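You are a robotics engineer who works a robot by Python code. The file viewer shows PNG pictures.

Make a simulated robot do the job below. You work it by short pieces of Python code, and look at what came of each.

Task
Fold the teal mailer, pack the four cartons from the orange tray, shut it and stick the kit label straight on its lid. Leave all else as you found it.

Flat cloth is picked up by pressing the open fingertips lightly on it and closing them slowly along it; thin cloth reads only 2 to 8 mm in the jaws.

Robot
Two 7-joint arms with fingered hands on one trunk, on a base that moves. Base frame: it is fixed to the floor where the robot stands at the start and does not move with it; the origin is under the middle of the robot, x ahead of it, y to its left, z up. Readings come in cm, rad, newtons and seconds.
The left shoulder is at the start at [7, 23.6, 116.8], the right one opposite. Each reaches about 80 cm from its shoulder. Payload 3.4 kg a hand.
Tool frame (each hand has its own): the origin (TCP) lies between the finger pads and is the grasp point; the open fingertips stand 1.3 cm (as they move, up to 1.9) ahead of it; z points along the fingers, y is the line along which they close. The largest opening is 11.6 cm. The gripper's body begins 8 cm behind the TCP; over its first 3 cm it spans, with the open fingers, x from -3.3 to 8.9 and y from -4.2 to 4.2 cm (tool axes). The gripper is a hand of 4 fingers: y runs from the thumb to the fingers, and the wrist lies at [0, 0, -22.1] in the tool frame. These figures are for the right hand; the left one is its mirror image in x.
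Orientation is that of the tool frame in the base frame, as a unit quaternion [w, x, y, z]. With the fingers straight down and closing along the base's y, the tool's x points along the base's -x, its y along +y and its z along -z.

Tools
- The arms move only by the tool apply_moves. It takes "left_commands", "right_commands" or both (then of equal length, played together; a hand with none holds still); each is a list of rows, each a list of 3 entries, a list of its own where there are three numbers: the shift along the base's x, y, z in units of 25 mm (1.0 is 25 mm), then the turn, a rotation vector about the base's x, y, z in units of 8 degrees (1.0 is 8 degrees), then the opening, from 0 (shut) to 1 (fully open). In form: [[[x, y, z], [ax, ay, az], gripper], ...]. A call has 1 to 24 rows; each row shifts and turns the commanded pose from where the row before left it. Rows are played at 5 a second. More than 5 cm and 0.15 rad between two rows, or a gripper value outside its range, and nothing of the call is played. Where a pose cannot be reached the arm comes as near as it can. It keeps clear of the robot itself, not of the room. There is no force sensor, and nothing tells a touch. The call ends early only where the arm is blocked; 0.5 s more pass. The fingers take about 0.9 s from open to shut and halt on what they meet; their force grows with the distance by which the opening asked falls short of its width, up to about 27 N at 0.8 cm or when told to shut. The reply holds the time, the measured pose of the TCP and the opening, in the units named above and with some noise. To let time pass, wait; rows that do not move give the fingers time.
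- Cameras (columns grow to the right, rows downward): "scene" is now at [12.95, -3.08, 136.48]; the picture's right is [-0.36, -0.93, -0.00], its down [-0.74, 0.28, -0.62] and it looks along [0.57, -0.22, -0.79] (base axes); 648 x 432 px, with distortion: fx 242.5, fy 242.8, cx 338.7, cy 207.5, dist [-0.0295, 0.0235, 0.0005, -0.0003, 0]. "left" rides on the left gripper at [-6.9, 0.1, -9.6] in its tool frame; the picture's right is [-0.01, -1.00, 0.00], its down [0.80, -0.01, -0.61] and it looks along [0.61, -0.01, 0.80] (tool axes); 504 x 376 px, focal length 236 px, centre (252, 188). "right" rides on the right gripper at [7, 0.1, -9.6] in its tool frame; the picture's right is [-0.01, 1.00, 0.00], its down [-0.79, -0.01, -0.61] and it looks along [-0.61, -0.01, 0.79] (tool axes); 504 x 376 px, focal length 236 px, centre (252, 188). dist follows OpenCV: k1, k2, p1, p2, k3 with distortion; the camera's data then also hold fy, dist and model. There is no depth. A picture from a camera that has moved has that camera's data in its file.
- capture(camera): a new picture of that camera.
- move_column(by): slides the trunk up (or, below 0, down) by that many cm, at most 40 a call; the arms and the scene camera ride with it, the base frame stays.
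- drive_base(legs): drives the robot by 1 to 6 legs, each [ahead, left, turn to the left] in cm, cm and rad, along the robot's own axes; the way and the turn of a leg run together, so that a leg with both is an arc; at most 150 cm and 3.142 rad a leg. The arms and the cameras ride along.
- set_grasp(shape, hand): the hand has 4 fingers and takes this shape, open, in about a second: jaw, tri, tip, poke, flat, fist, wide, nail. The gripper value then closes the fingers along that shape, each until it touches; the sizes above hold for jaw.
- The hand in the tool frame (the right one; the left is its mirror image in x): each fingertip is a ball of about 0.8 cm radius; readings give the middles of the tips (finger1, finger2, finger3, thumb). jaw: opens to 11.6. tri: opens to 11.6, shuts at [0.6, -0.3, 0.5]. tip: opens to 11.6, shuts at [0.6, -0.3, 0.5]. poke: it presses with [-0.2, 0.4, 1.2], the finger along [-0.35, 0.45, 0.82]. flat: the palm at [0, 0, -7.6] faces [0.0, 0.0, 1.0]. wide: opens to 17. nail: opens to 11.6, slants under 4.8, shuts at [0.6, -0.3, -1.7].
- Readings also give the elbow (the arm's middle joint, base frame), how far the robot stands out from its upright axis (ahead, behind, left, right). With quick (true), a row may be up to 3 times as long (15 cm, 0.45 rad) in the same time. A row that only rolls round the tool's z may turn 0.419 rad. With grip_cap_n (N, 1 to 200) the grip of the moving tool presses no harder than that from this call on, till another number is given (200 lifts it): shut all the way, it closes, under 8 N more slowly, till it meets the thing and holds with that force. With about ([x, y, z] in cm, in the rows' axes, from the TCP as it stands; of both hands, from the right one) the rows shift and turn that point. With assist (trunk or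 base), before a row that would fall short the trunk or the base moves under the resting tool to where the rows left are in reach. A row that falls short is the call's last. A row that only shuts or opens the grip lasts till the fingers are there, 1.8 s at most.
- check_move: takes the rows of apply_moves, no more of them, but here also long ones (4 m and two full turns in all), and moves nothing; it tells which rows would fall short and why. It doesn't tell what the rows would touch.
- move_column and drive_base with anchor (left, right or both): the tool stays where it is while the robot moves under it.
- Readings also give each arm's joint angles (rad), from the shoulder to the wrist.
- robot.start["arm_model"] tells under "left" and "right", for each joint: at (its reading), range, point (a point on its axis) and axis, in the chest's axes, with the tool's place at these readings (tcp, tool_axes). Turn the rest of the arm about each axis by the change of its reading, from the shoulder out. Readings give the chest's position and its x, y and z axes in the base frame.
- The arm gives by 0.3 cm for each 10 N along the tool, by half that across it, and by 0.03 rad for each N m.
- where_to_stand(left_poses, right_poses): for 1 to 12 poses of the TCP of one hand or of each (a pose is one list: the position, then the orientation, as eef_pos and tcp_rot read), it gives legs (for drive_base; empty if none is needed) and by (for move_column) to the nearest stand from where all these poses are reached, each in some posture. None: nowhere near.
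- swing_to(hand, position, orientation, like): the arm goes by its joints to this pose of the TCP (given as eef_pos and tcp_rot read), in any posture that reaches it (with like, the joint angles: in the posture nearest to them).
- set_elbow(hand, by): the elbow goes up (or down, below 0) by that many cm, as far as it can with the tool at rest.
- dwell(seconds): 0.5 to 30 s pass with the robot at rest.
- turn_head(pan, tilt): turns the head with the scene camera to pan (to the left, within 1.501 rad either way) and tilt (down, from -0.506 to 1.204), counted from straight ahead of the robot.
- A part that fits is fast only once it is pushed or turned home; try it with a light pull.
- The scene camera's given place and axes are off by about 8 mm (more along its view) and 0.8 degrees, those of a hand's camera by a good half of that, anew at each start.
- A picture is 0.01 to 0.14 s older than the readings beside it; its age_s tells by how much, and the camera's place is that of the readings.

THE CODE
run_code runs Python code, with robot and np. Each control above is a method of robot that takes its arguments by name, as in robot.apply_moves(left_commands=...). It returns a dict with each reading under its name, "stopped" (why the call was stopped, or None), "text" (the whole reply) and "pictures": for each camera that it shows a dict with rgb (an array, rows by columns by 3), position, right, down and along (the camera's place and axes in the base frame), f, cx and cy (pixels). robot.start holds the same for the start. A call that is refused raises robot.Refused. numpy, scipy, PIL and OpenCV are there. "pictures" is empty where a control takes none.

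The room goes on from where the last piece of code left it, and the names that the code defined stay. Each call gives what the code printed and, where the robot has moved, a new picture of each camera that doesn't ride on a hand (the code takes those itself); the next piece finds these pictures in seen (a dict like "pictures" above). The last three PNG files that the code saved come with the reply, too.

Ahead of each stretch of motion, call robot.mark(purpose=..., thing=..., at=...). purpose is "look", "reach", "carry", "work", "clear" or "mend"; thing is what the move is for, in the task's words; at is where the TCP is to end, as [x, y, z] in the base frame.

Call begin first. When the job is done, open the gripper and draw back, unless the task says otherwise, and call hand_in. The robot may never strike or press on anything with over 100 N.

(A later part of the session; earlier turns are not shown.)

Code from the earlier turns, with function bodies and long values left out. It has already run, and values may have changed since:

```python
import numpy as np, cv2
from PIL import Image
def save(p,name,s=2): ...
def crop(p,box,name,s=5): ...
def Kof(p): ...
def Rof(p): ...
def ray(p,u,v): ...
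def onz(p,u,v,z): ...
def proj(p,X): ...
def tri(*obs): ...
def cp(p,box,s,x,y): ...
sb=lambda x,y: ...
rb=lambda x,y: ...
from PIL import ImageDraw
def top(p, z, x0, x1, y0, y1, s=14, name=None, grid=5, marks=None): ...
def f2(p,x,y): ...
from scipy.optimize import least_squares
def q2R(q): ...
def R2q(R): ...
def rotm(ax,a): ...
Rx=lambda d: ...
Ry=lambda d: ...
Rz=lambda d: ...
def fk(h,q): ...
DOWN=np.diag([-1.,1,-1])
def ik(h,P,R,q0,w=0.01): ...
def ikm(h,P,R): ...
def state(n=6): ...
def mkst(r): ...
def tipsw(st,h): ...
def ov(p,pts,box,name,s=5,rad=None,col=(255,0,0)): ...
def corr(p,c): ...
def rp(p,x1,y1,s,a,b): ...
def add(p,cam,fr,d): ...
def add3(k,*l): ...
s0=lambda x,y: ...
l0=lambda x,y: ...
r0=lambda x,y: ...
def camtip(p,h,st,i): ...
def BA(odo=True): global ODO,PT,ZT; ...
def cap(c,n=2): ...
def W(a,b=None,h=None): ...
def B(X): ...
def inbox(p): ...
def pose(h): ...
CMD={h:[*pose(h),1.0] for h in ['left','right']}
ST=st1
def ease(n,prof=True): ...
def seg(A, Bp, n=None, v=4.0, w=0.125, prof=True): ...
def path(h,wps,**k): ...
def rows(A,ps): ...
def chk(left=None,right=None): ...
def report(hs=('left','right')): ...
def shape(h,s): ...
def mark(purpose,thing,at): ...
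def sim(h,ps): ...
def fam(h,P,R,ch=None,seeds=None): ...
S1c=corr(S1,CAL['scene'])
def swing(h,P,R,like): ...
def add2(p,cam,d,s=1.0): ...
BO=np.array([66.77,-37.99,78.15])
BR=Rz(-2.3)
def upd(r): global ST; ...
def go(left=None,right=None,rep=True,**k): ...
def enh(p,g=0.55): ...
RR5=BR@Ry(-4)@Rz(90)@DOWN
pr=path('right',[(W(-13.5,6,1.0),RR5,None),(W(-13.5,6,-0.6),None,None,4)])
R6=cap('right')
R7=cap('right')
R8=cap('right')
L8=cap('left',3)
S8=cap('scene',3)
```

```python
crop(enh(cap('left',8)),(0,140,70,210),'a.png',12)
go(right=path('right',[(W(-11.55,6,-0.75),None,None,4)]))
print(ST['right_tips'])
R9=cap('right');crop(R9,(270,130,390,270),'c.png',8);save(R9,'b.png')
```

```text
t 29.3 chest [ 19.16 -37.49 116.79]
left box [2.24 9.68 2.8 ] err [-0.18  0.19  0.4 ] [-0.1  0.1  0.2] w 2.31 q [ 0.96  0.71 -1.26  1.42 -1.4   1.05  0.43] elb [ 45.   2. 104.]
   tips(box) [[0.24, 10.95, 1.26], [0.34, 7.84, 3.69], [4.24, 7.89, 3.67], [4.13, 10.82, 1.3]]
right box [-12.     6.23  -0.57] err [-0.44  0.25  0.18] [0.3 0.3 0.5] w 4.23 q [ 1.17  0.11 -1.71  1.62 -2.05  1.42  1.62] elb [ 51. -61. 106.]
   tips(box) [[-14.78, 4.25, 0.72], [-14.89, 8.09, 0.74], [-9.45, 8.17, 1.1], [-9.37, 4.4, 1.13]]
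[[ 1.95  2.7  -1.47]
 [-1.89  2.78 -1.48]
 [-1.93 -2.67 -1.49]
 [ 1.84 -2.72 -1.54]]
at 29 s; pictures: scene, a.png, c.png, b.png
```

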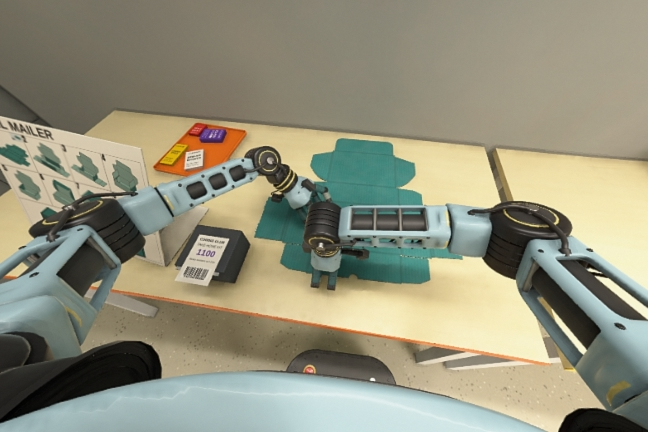

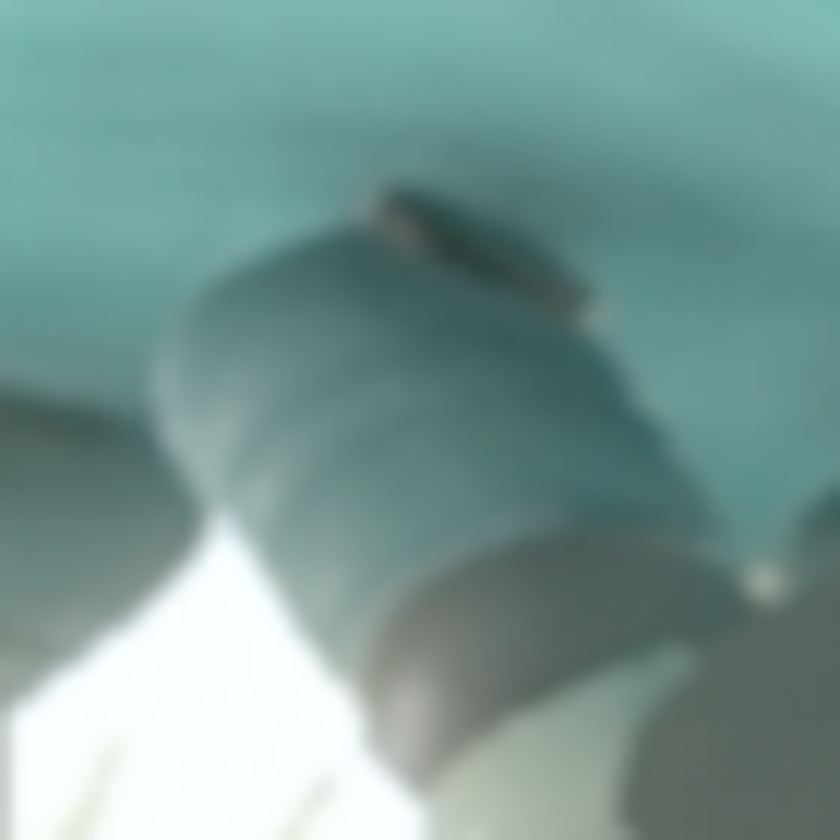

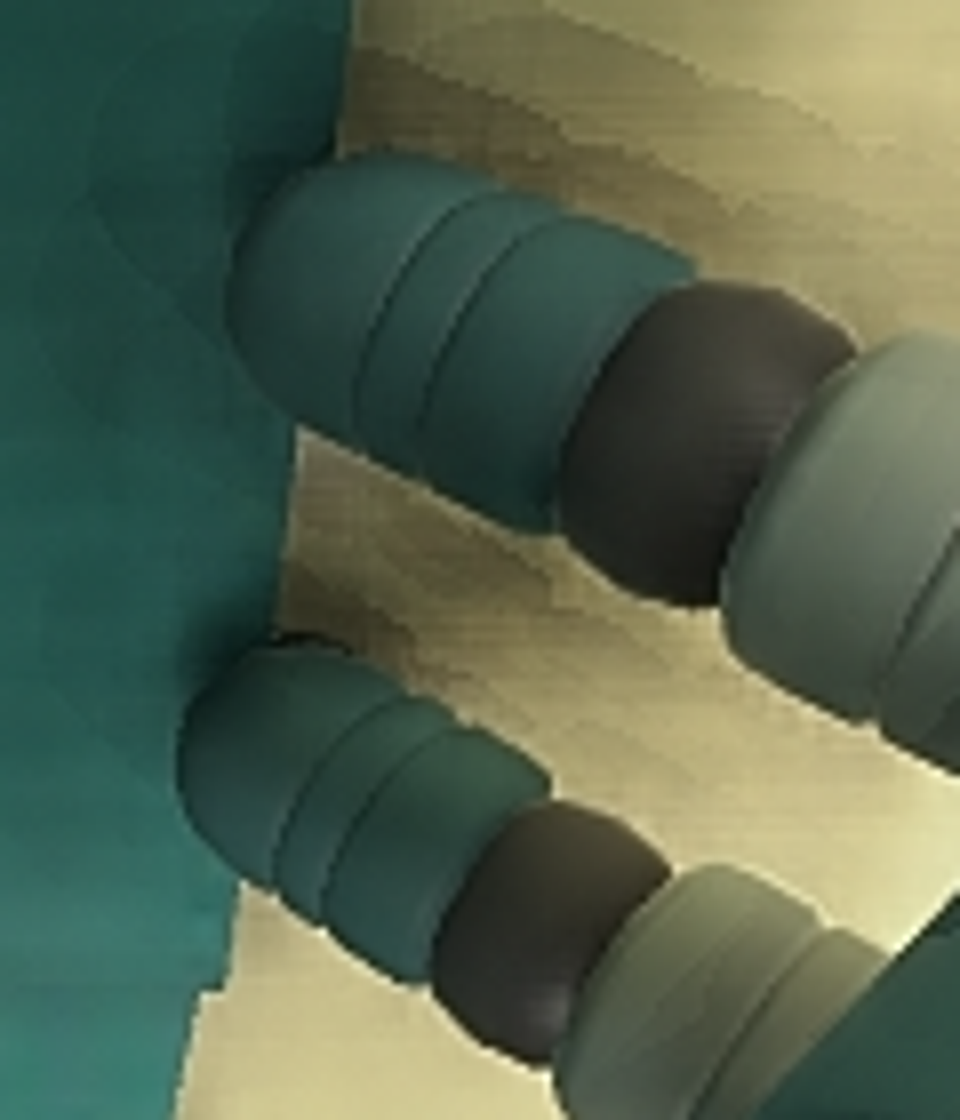

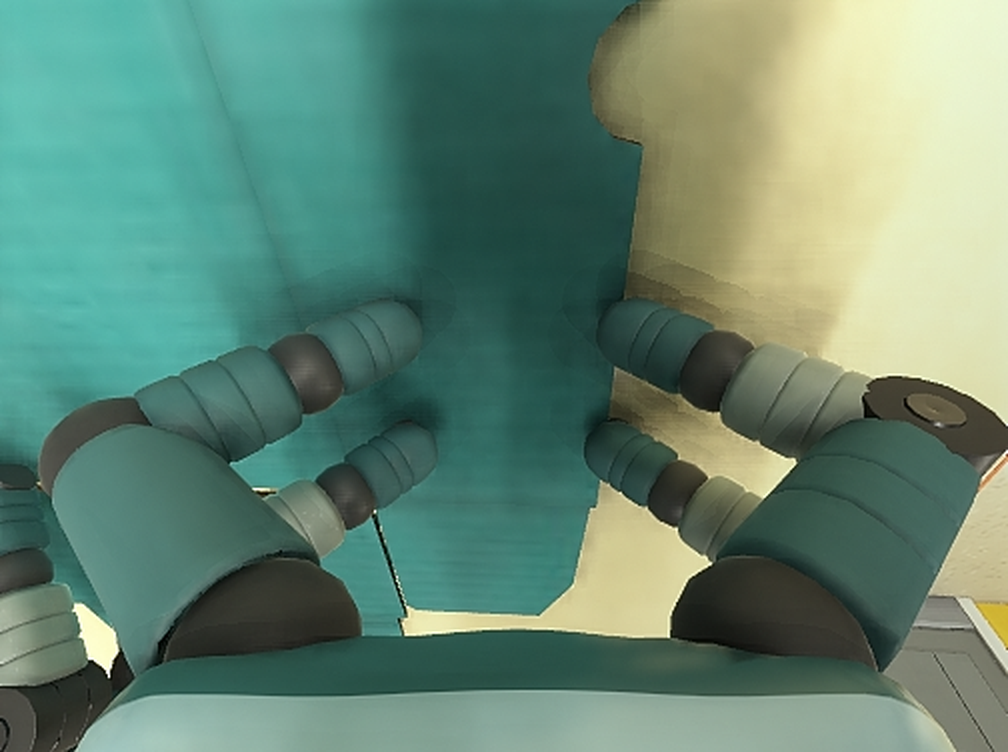

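```python
mark('work','teal mailer front wall',W(-11.1,6,0.7))
go(right=path('right',[(W(-11.5,6,-0.45),None,None,1),(W(-11.1,6,0.7),None,None,6)],prof=False))
print(ST['right_tips'])
R9=cap('right');crop(R9,(270,130,390,270),'c.png',8);save(R9,'b.png');save(cap('left'),'a.png')
```

```text
t 31.3 chest [ 19.36 -37.44 116.78]
left box [2.4  9.69 2.77] err [-0.02  0.19  0.37] [-0.3 -0.   0.1] w 2.41 q [ 0.96  0.71 -1.26  1.43 -1.4   1.04  0.43] elb [ 45.   2. 105.]
   tips(box) [[0.31, 10.89, 1.12], [0.49, 7.85, 3.67], [4.39, 7.9, 3.65], [4.42, 11.0, 1.33]]
right box [-11.16   6.2    0.61] err [-0.05  0.2  -0.09] [ 0.1 -0.1  0.2] w 4.21 q [ 1.19  0.12 -1.7   1.63 -2.04  1.44  1.62] elb [ 51. -62. 106.]
   tips(box) [[-13.95, 4.24, 1.88], [-13.85, 8.13, 2.04], [-8.61, 8.13, 2.29], [-8.55, 4.36, 2.33]]
[[ 1.95  2.7  -1.47]
 [-1.94  2.58 -1.62]
 [-1.93 -2.67 -1.49]
 [ 1.84 -2.72 -1.54]]
at 31 s; pictures: scene, c.png, b.png, a.png
```

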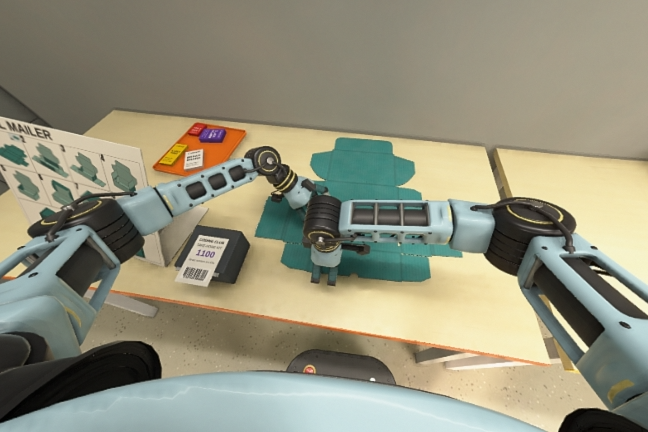

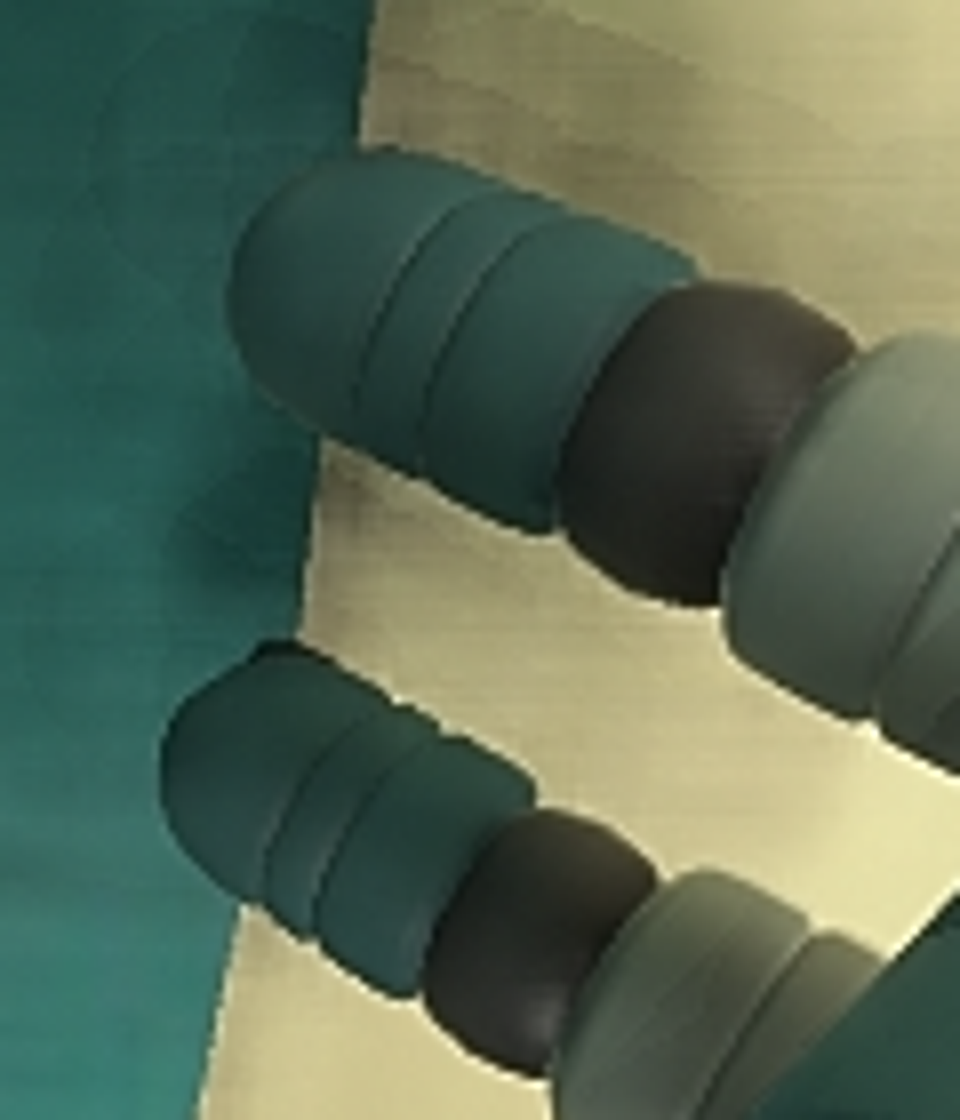

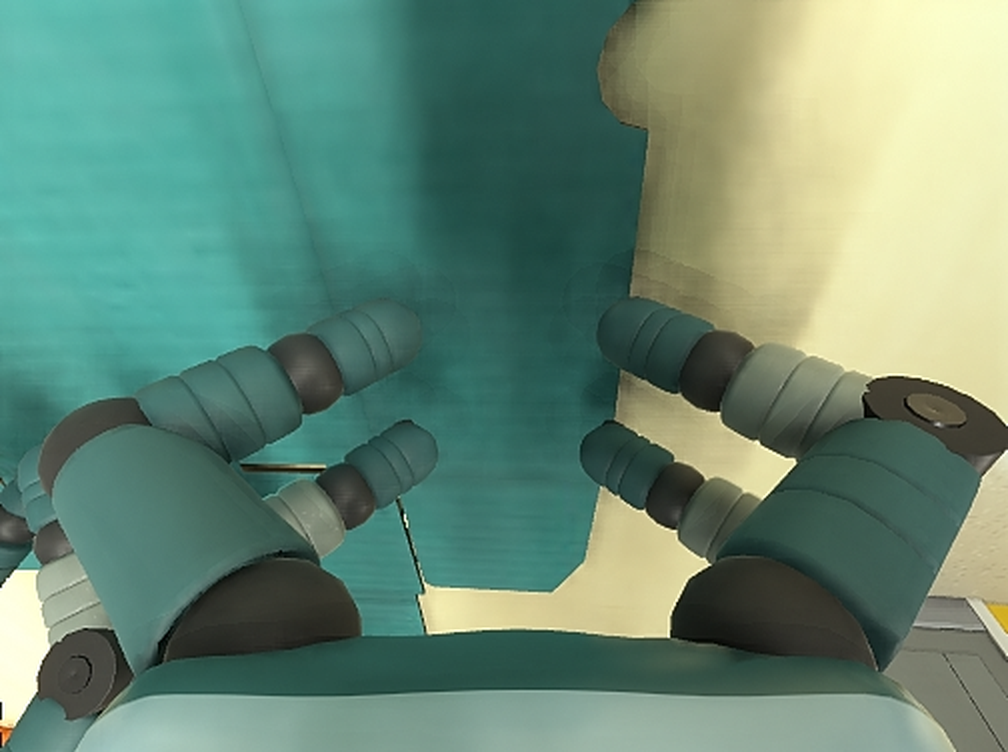

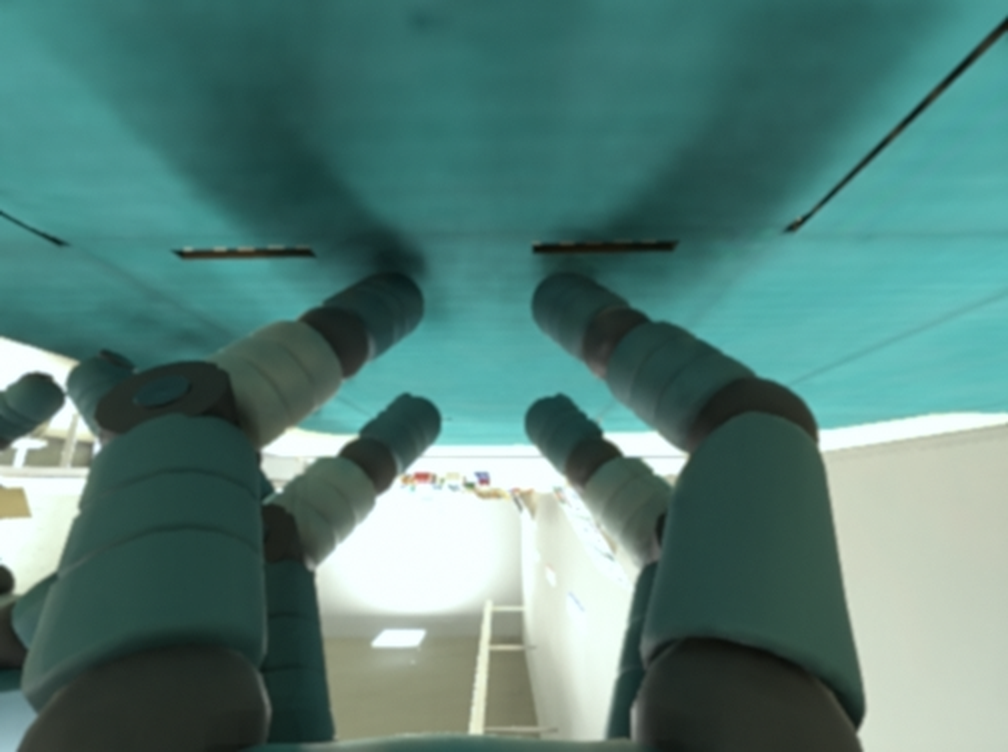

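```python
def T(R=np.eye(3),t=(0,0,0)):
    M=np.eye(4);M[:3,:3]=R;M[:3,3]=t;return M
def hinge(p,ax,deg):
    R=rotm(ax,np.radians(deg));p=np.array(p,float);return T(R,p-R@p)
ANG=dict(f=0,b=0,lid=0,tuck=0,dR=0,dL=0,efR=0,efL=0,ebR=0,ebL=0,sR=0,pR=0,iR=0,sL=0,pL=0,iL=0)
def panels(A):
    out={};h=-0.1
    def add(n,M,pts): 
        p=np.array([[a,b,0,1] for a,b in pts]);out[n]=(p@M.T)[:,:3]
    I=np.eye(4)
    add('base',I,[(-7.7,-12.1),(7.7,-12.1),(7.7,12.1),(-7.7,12.1)])
    F=hinge([-7.7,0,h],[0,1,0],A['f']);add('f',F,[(-7.7,-11.75),(-15.35,-11.75),(-15.35,-1.1),(-14.25,0),(-15.35,1.1),(-15.35,11.75),(-7.7,11.75)])
    Bk=hinge([7.7,0,h],[0,-1,0],A['b']);add('b',Bk,[(7.7,-11.75),(15.6,-11.75),(15.6,11.75),(7.7,11.75)])
    Ld=Bk@hinge([15.6,0,h],[0,-1,0],A['lid']);add('lid',Ld,[(15.6,-11.1),(30.6,-11.1),(30.6,11.1),(15.6,11.1)])
    Tk=Ld@hinge([30.6,0,h],[0,-1,0],A['tuck']);add('tuck',Tk,[(30.6,-10.4),(36,-10.4),(37.1,-9.9),(37.6,-8.8),(37.6,8.8),(37.1,9.9),(36,10.4),(30.6,10.4)])
    for s,n in [(1,'L'),(-1,'R')]:
        m=lambda l:[(a,s*b) for a,b in l]
        add('ef'+n,F@hinge([0,s*11.75,h],[s,0,0],A['ef'+n]),m([(-8.05,11.75),(-8.05,19.05),(-13.6,19.05),(-14.8,16.7),(-15.15,11.75)]))
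        add('eb'+n,Bk@hinge([0,s*11.75,h],[s,0,0],A['eb'+n]),m([(8.05,11.75),(8.05,19.05),(13.6,19.05),(14.8,16.7),(15.15,11.75)]))
        add('d'+n,Ld@hinge([0,s*11.1,h],[s,0,0],A['d'+n]),m([(15.9,11.1),(16.4,13),(17.8,14.8),(19.8,16.5),(22.3,17.85),(27.3,17.85),(29.8,11.1)]))
        S=hinge([0,s*12.1,h],[s,0,0],A['s'+n]);add('s'+n,S,m([(-7.8,12.1),(-7.8,19.9),(7.8,19.9),(7.8,12.1)]))
        Pp=S@hinge([0,s*19.9,h],[s,0,0],A['p'+n]);add('p'+n,Pp,m([(-7.4,19.9),(-7.4,20.55),(7.4,20.55),(7.4,19.9)]))
        add('i'+n,Pp@hinge([0,s*20.55,h],[s,0,0],A['i'+n]),m([(-7.4,20.55),(-7.08,28.1),(7.08,28.1),(7.4,20.55)]))
        for k,c in enumerate([-4.08,4.08]): add('slot%d'%k+n,I,m([(c-1.6,11.2),(c+1.6,11.2),(c+1.6,11.75),(c-1.6,11.75)]))
    return out
def draw(p,name,box=None,s=2,A=None,only=None,pts=None,gam=1.0,col=(255,0,0)):
    A=A or ANG;H,Wd=p['rgb'].shape[:2];box=box or (0,0,Wd,H)
    im=Image.fromarray(enh(p,gam)['rgb']).crop(box);im=im.resize((im.width*s,im.height*s),Image.BICUBIC);D=ImageDraw.Draw(im)
    for n,pl in panels(A).items():
        if only is not None and n not in only: continue
        X=W(pl);X=np.vstack([X,X[:1]])
        X=np.vstack([np.linspace(X[i],X[i+1],8) for i in range(len(X)-1)])
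        ok=(X-p['position'])@p['along']>1.5;uv=(proj(p,X)+.5-box[:2])*s
        for i in range(len(X)-1):
            if ok[i] and ok[i+1] and np.abs(uv[i:i+2]).max()<1e4: D.line([*uv[i],*uv[i+1]],fill=col)
    if pts is not None:
        for u,v in (proj(p,pts)+.5-box[:2])*s: D.ellipse([u-3,v-3,u+3,v+3],outline=(255,255,0))
    im.save(name)
def setbox(x,y,yaw,z=78.15):
    global BO,BR,YAW
    BO=np.array([x,y,z]);BR=Rz(yaw);YAW=yaw
S9=cap('scene',3)
top(S9,78.15,35,110,-85,5,14,'a.png');
for uv in [(100,289.5),(200,306.5),(300,323.5),(400,339.5),(540,362.5)]:print(onz(S1c,*uv,77.95))
```

```text
[42.76189537 22.51311869 77.95      ]
[41.64163679 -3.17091933 77.95      ]
[ 40.79181896 -27.11443629  77.95      ]
[ 40.10046332 -49.29084664  77.95      ]
[ 39.25189149 -77.76919782  77.95      ]
at 31 s; pictures: a.png
```

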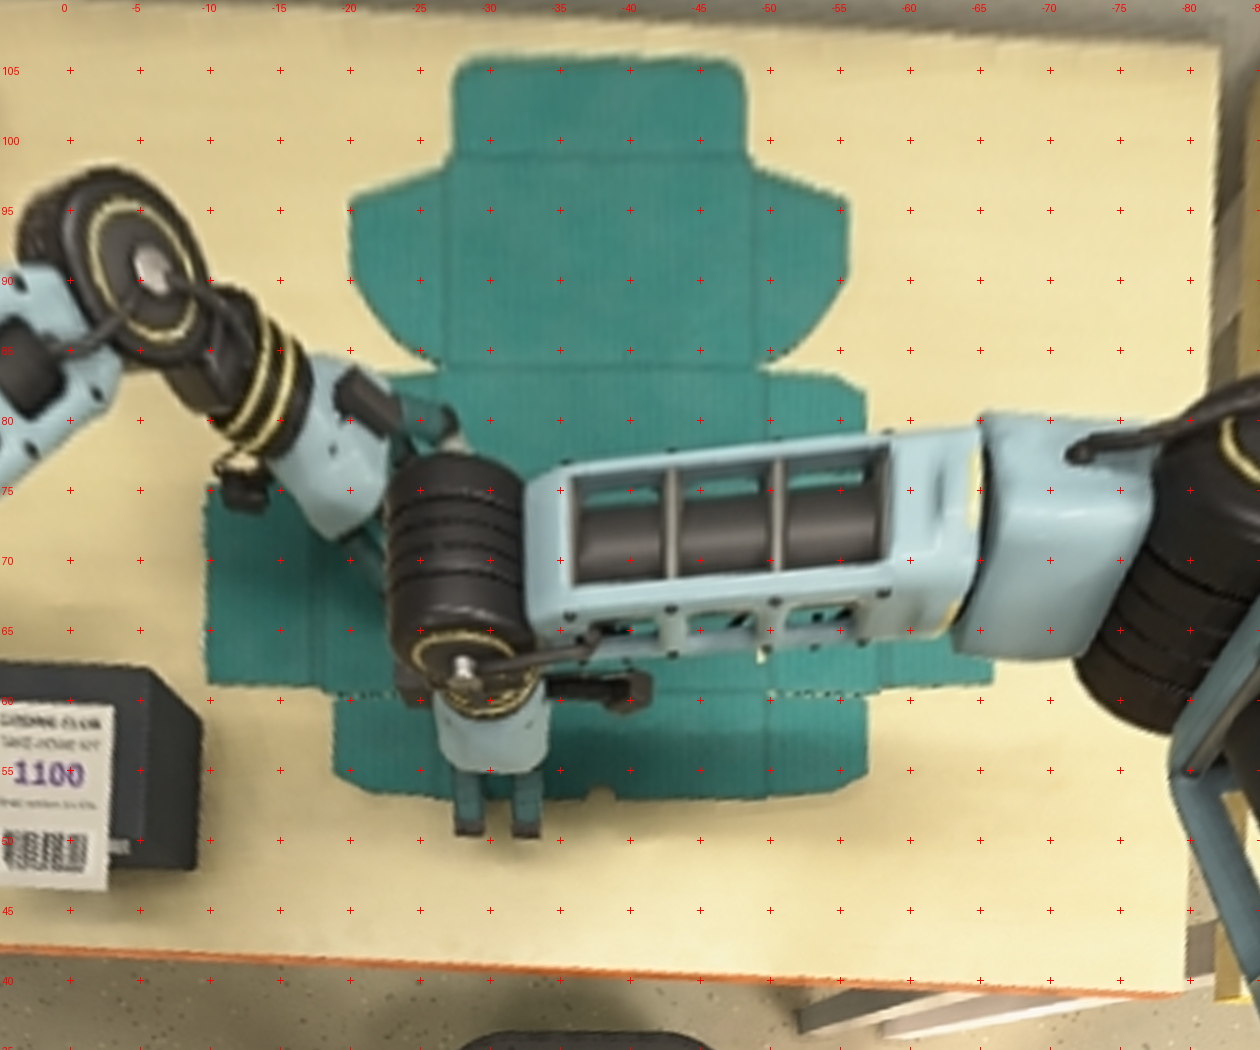

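```python
setbox(68.35,-37.85,0.05)
RLv=BR@Rz(90)@DOWN
RR30=Rz(-2.2)@Ry(-30)@Rz(90)@DOWN
pl=path('left',[(CMD['left'][0]+[0,0,1.5],None,None,2),(W(3.3,4.5,2.6),RLv,0.46),(W(3.3,4.5,1.0),None,None,3)])
pr=path('right',[(CMD['right'][0]+[0,-3,5],None,None,2),([54,-53,90],RR30,0.37)])
print(len(pl),len(pr));chk(pl,pr)
mark('reach','teal mailer base',W(3.3,4.5,1.0))
go(left=pl,right=pr)
L9=cap('left');draw(L9,'a.png')
```

```text
12 9
check: right hand would fall short: row 8, 9 (row 8: joint 4 at its end (1 is at the shoulder); short by 1.5 cm and 0.035 rad; the last pose is in reach with the trunk moved by 10.0 cm; with assist the robot looks for a place from which the rows are in reach)
left fingertips at the last pose, as now bent (base frame): [[69.4, -31.3, 78.6], [69.6, -35.1, 78.6], [73.4, -35.1, 78.7], [73.5, -31.3, 78.7]]
right fingertips at the last pose, as now bent (base frame): [[50.9, -54.8, 89.9], [51.1, -51.0, 90.1], [55.7, -51.1, 92.6], [55.6, -54.9, 92.6]]
NOTE ['right hand out of reach, approached as far as the arm can: row 8 (row 8: joint 4 at its end (1 is at the shoulder); short by 1.5 cm and 0.035 rad)']
t 33.6 chest [ 19.43 -37.53 116.75]
left box [2.95 5.06 2.77] err [-0.35  0.56  1.77] [-3.8 -0.1 -0. ] w 4.98 q [ 1.25  0.31 -1.53  1.26 -1.81  1.36  0.96] elb [ 52.  -8. 109.]
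   tips(box) [[-0.34, 6.99, 2.13], [-0.29, 3.11, 2.31], [6.31, 3.12, 2.39], [6.25, 6.97, 2.22]]
right box [-13.93 -11.74  10.78] err [ 0.43  3.4  -1.07] [ 0.3  4.4 -0.2] w 4.24 q [ 1.38  0.84 -1.76  2.52 -2.35  1.57  1.77] elb [ 46. -80. 112.]
   tips(box) [[-17.08, -13.56, 10.93], [-16.93, -9.73, 10.92], [-12.09, -9.89, 13.28], [-12.22, -13.66, 13.34]]
at 34 s; pictures: scene, a.png
```

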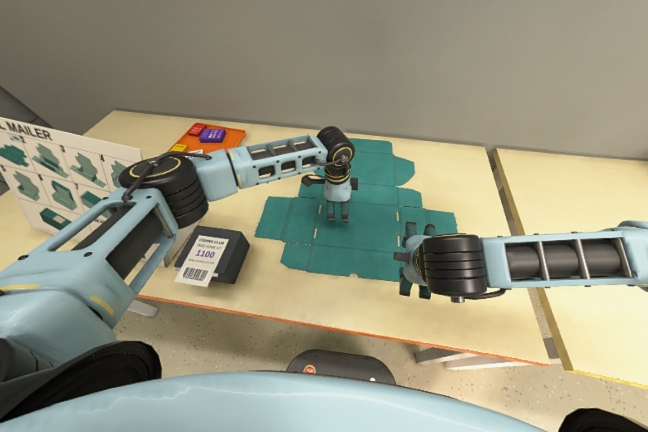

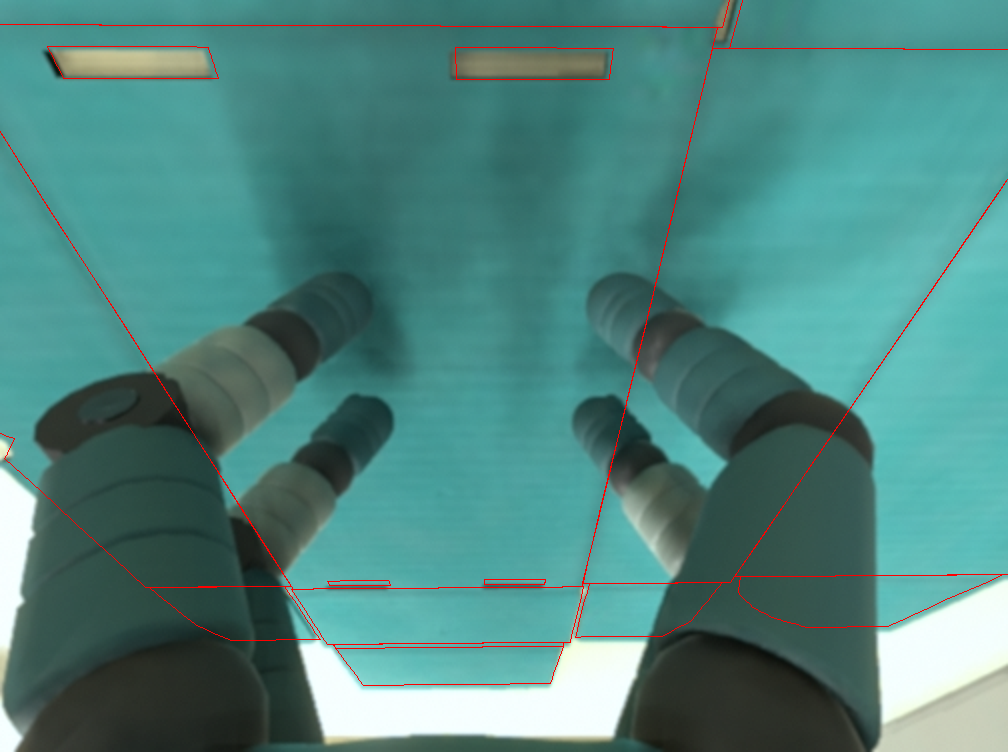

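```python
CMD['left']=list(pl[7]);CMD['right'][:2]=pose('right');CMD['right'][2]=0.37
_go=go
def go(left=None,right=None,force=False,**k):
    if not force:
        kw={};n=max(len(x) for x in (left,right) if x)
        for h,ps in (('left',left),('right',right)):
            if ps:
                ps=list(ps)+[ps[-1]]*(n-len(ps))
                if n>24: ps=[ps[int(round(i))] for i in np.linspace(0,n-1,24)]
                kw[h+'_commands']=rows(CMD[h],ps)
        t=robot.check_move(**kw)['text']
        if 'every row is in reach' not in t: raise RuntimeError(t)
    return _go(left,right,**k)
mark('reach','teal mailer base',W(3.3,4.5,1.05))
go(left=path('left',[(W(3.3,4.5,2.2),RLv,0.46,1),(W(3.3,4.5,1.05),None,None,3)]))
print(ST['left_tips'])
```

```text
t 34.8 chest [ 19.19 -37.47 116.82]
left box [3.28 4.64 1.64] err [-0.02  0.14  0.59] [-0.3 -0.2  0.1] w 5.36 q [ 1.25  0.23 -1.57  1.17 -1.84  1.38  0.96] elb [ 52. -10. 108.]
   tips(box) [[-0.22, 6.49, 1.24], [-0.13, 2.68, 1.24], [6.83, 2.75, 1.18], [6.83, 6.54, 1.25]]
right box [-13.91 -11.77  10.72] err [ 0.02 -0.03 -0.05] [-0. -0.  0.] w 4.24 q [ 1.38  0.84 -1.76  2.51 -2.35  1.57  1.77] elb [ 46. -80. 112.]
   tips(box) [[-17.06, -13.59, 10.88], [-16.91, -9.76, 10.87], [-12.07, -9.92, 13.22], [-12.2, -13.68, 13.29]]
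[[-1.86  3.5   0.38]
 [ 1.95  3.42  0.4 ]
 [ 1.89 -3.54  0.48]
 [-1.89 -3.55  0.39]]
at 35 s; pictures: scene
```

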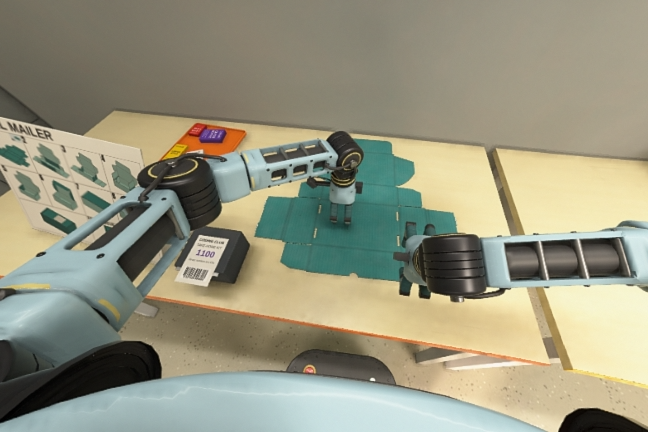

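```python
P0=W(3.3,4.5,1.28)
setbox(64.3,-43.5,-2.2)
mark('carry','teal mailer',W(3.3,4.5,1.28))
go(left=path('left',[(P0,None,None,1),(W(3.3,4.5,1.28),BR@Rz(90)@DOWN,None,7)]))
draw(cap('scene'),'a.png',(160,100,560,340),3);draw(cap('left'),'b.png')
```

```text
t 37.0 chest [ 19.36 -37.59 116.86]
left box [3.24 4.76 1.6 ] err [-0.05  0.27  0.32] [0.2 0.  0.1] w 5.3 q [ 1.24  0.12 -1.59  1.22 -1.87  1.4   1.08] elb [ 52. -13. 108.]
   tips(box) [[-0.29, 6.64, 1.18], [-0.03, 2.9, 1.04], [6.78, 2.88, 1.12], [6.59, 6.63, 1.25]]
right box [-9.7  -6.42 10.73] err [-0.07  0.06 -0.05] [-0.   0.   0.1] w 4.24 q [ 1.38  0.84 -1.76  2.51 -2.35  1.57  1.76] elb [ 46. -80. 112.]
   tips(box) [[-12.77, -8.36, 10.89], [-12.78, -4.53, 10.88], [-7.93, -4.49, 13.23], [-7.91, -8.26, 13.29]]
at 37 s; pictures: scene, a.png, b.png
```

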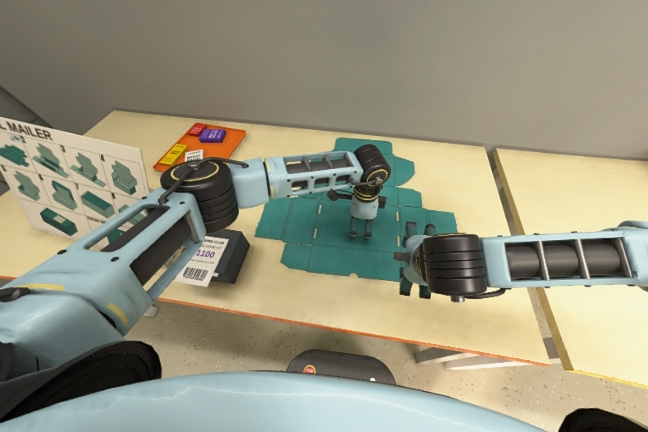

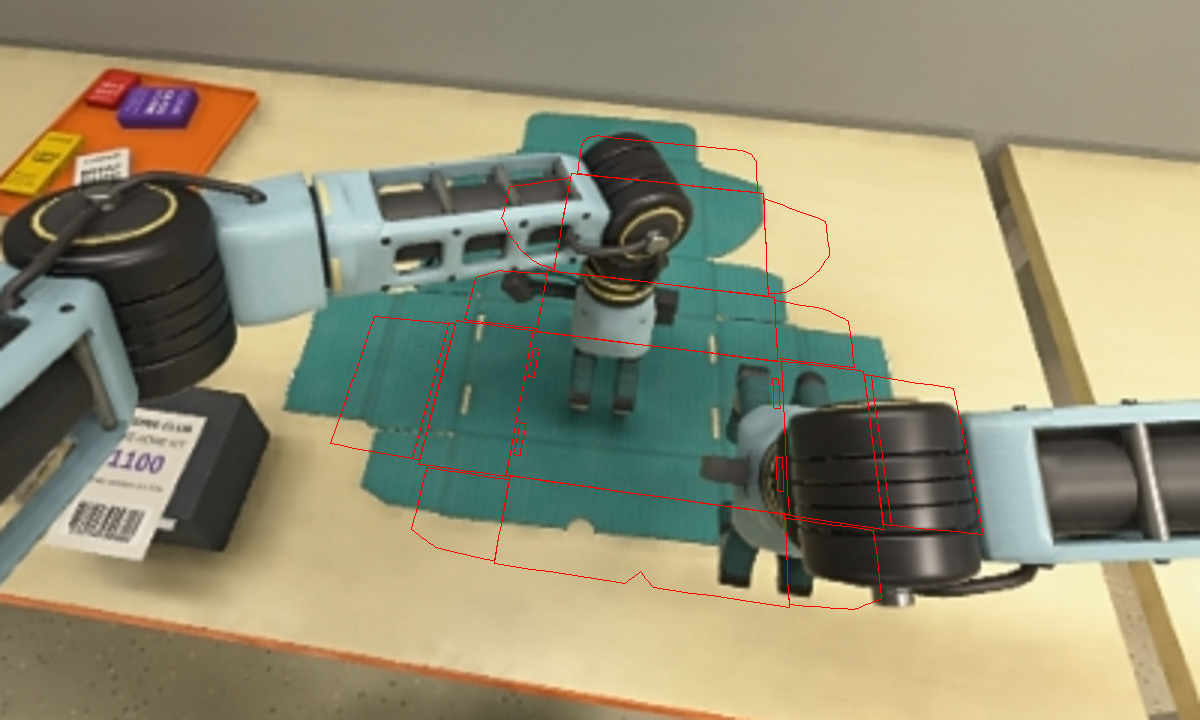

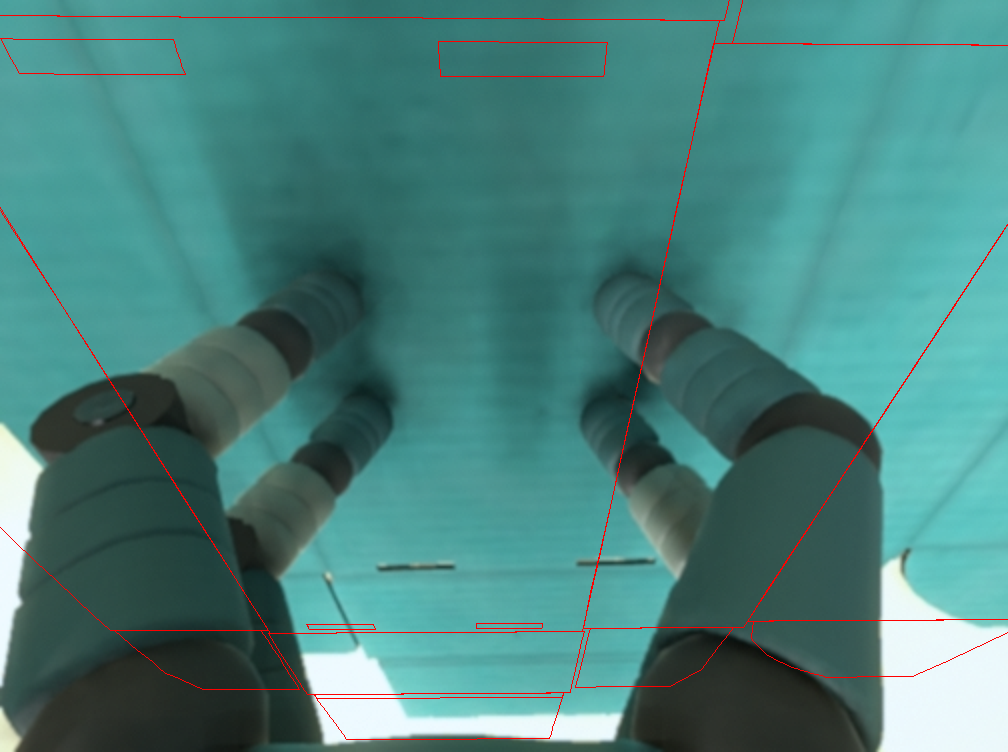

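```python
setbox(68.35,-37.85,0.05)
mark('mend','teal mailer',W(5,4.5,1.05))
go(left=path('left',[(CMD['left'][0]+[0,0,1.5],None,0.55,2),(W(5,4.5,2.6),BR@Rz(90)@DOWN,1.0,5),(W(5,4.5,1.05),None,None,3)]))
print(ST['left_tips'])
draw(cap('left'),'b.png')
```

```text
t 39.6 chest [ 19.27 -37.62 116.84]
left box [4.94 4.71 1.28] err [-0.06  0.21  0.23] [0.2 0.1 0.1] w 11.53 q [ 1.25  0.17 -1.56  1.03 -1.82  1.38  0.89] elb [ 52. -12. 108.]
   tips(box) [[-1.68, 6.56, 0.78], [-1.76, 2.86, 0.79], [11.49, 2.87, 0.8], [11.48, 6.58, 0.93]]
right box [-14.02 -11.72  10.73] err [-0.08  0.02 -0.05] [0.  0.  0.1] w 4.24 q [ 1.38  0.84 -1.76  2.51 -2.35  1.57  1.76] elb [ 46. -80. 112.]
   tips(box) [[-17.16, -13.55, 10.88], [-17.02, -9.72, 10.87], [-12.18, -9.87, 13.23], [-12.3, -13.64, 13.29]]
[[-1.86  6.61  0.52]
 [ 1.84  6.7   0.5 ]
 [ 1.85 -6.55  0.46]
 [-1.86 -6.55  0.34]]
at 40 s; pictures: scene, b.png
```

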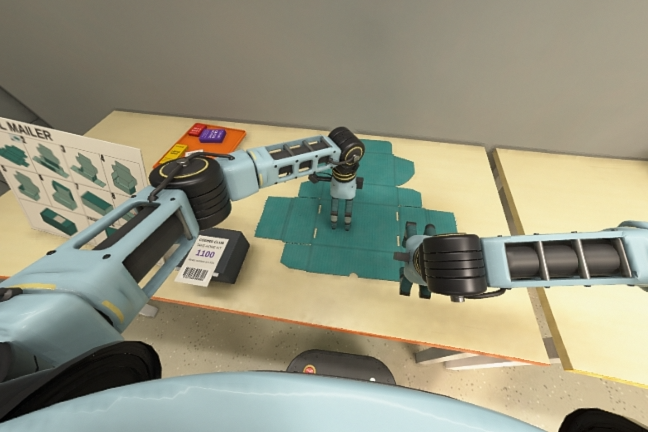

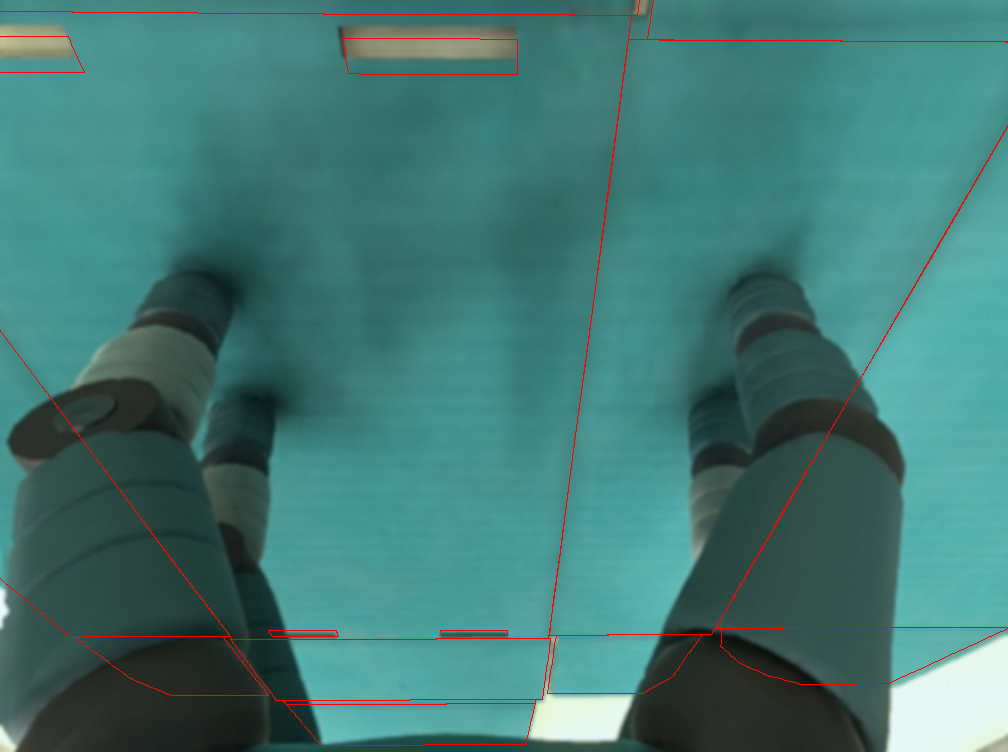

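```python
setbox(64.3,-43.5,-2.2)
mark('carry','teal mailer',W(5,4.5,1.05))
go(left=path('left',[(W(5,4.5,1.05),BR@Rz(90)@DOWN,None,7)]))
draw(cap('scene'),'a.png',(160,100,560,340),3);draw(cap('left'),'b.png')
```

```text
t 41.5 chest [ 19.29 -37.57 116.83]
left box [5.03 4.67 1.41] err [0.04 0.16 0.36] [-0.1 -0.1  0.1] w 11.57 q [ 1.24  0.08 -1.58  1.11 -1.85  1.39  1.02] elb [ 52. -15. 108.]
   tips(box) [[-1.58, 6.51, 0.87], [-1.55, 2.73, 0.9], [11.58, 2.83, 0.96], [11.58, 6.64, 0.88]]
right box [-9.71 -6.43 10.73] err [-0.08  0.05 -0.04] [-0.   0.   0.1] w 4.24 q [ 1.38  0.84 -1.76  2.51 -2.35  1.57  1.76] elb [ 46. -80. 112.]
   tips(box) [[-12.78, -8.37, 10.89], [-12.79, -4.54, 10.88], [-7.94, -4.5, 13.23], [-7.92, -8.27, 13.29]]
at 42 s; pictures: scene, a.png, b.png
```

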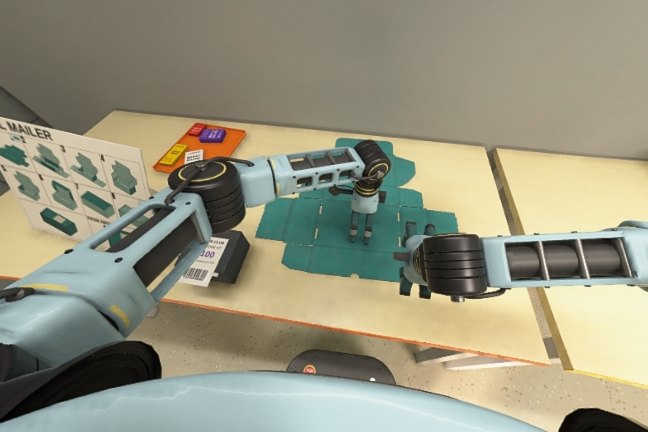

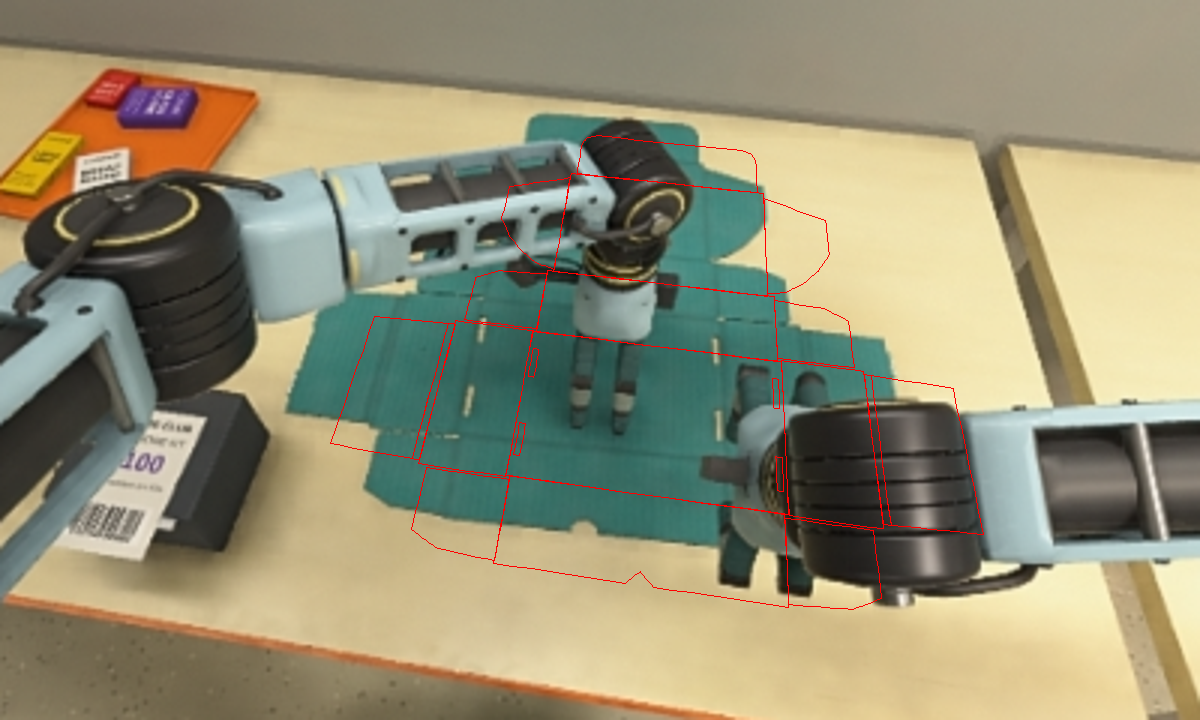

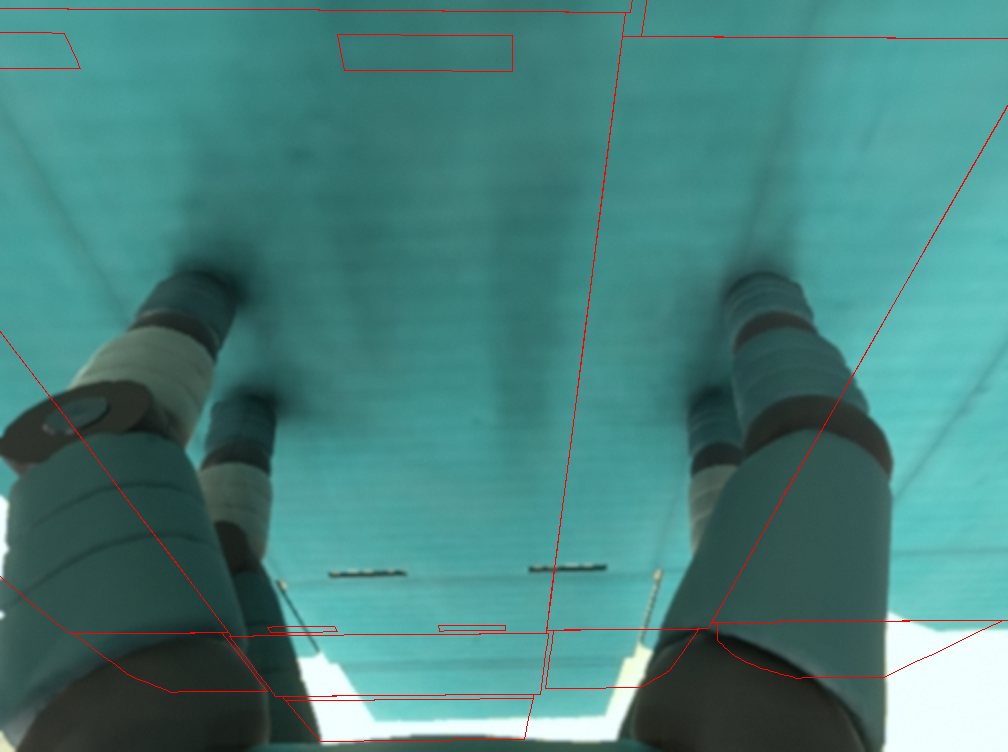

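```python
from scipy import ndimage as ndi
def tealness(p):
    im=p['rgb'].astype(float);s=im.sum(2)+30
    return (im[...,1]-im[...,0])/s
def sdf(p,th=0.05,up=3):
    t=cv2.resize(tealness(p).astype(np.float32),None,fx=up,fy=up,interpolation=cv2.INTER_CUBIC)>th
    return (ndi.distance_transform_edt(~t)-ndi.distance_transform_edt(t))/up
FREE={'f':[1,4],'tuck':[0,1,2,3,4,5,6],'dL':[0,1,2,3,4,5],'dR':[0,1,2,3,4,5],'efL':[1,2,3],'efR':[1,2,3],'ebL':[1,2,3],'ebR':[1,2,3],'iL':[0,1,2],'iR':[0,1,2]}
def edgepts(A,E):
    pn=panels(A);out=[]
    for n,es in E.items():
        for e in es:
            a,b=pn[n][e],pn[n][(e+1)%len(pn[n])];k=max(2,int(np.linalg.norm(b-a)))
            out.append(a+(b-a)*((np.arange(k)+.5)/k)[:,None])
    return np.vstack(out)
def fitpose(ps,E=FREE,angs=(),pose_=True,th=0.05,apply=True):
    ps=ps if isinstance(ps,list) else [ps];Ds=[sdf(p,th) for p in ps]
    def f(x):
        A=dict(ANG);A.update({k:v for k,v in zip(angs,x[3:])})
        X=edgepts(A,E)@Rz(x[2]).T+[x[0],x[1],BO[2]];res=[]
        for p,D in zip(ps,Ds):
            uv=(proj(p,X)+.5)*3-.5;res.append(ndi.map_coordinates(D,[uv[:,1],uv[:,0]],order=1,mode='nearest')+x[-1])
        return np.r_[np.concatenate(res),(x[:3]-x0[:3])*(0.01 if pose_ else 30),x[-1]]
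    x0=np.r_[BO[0],BO[1],YAW,[ANG[k] for k in angs],0];x=x0
    for sc in [4,1.5,0.6]: x=least_squares(f,x,loss='cauchy',f_scale=sc,diff_step=None,x_scale=np.r_[1,1,2,[5]*len(angs),1]).x
    r=f(x);print('fit',x.round(2),'inliers',np.mean(np.abs(r)<1).round(2))
    if apply:
        setbox(*x[:3],BO[2]);ANG.update({k:float(v) for k,v in zip(angs,x[3:])})
setbox(68.1,-38.1,0.05);S=cap('scene',3);fitpose(S);draw(S,'a.png',(160,100,560,340),3)
RLv=BR@Rz(90)@DOWN;RRh=BR@Ry(5)@Rz(90)@DOWN
pl=path('left',[(CMD['left'][0]+[0,1,2],None,0.9,2),(W(9.4,22.0,3.2),RLv,0.0,7),(W(9.4,22.0,1.2),None,None,3)])
pr=path('right',[(W(5.6,-23.5,2),RRh,None,9),(W(5.6,-23.5,-0.8),None,None,3)])
chk(pl,pr)
for q,e,a,pts in sim('left',pl)[::3]:print(pts[3].round(0),pts[5].round(0))
```

```text
fit [ 68.11 -38.17   0.17  -0.15] inliers 0.74
check: every row is in reach
left fingertips at the last pose, as now bent (base frame): [[70.7, -14.2, 78.8], [70.7, -18.0, 78.8], [83.9, -17.9, 78.8], [83.9, -14.1, 78.8]]
right fingertips at the last pose, as now bent (base frame): [[71.2, -63.7, 79.0], [71.2, -59.9, 79.0], [76.6, -59.9, 78.6], [76.6, -63.7, 78.6]]
[ 52. -14. 108.] [ 69. -39. 102.]
[ 52. -10. 109.] [ 71. -33. 103.]
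[ 51.  -5. 110.] [ 76. -21. 103.]
[ 50.  -4. 110.] [ 77. -16. 103.]
at 42 s; pictures: scene, a.png
```

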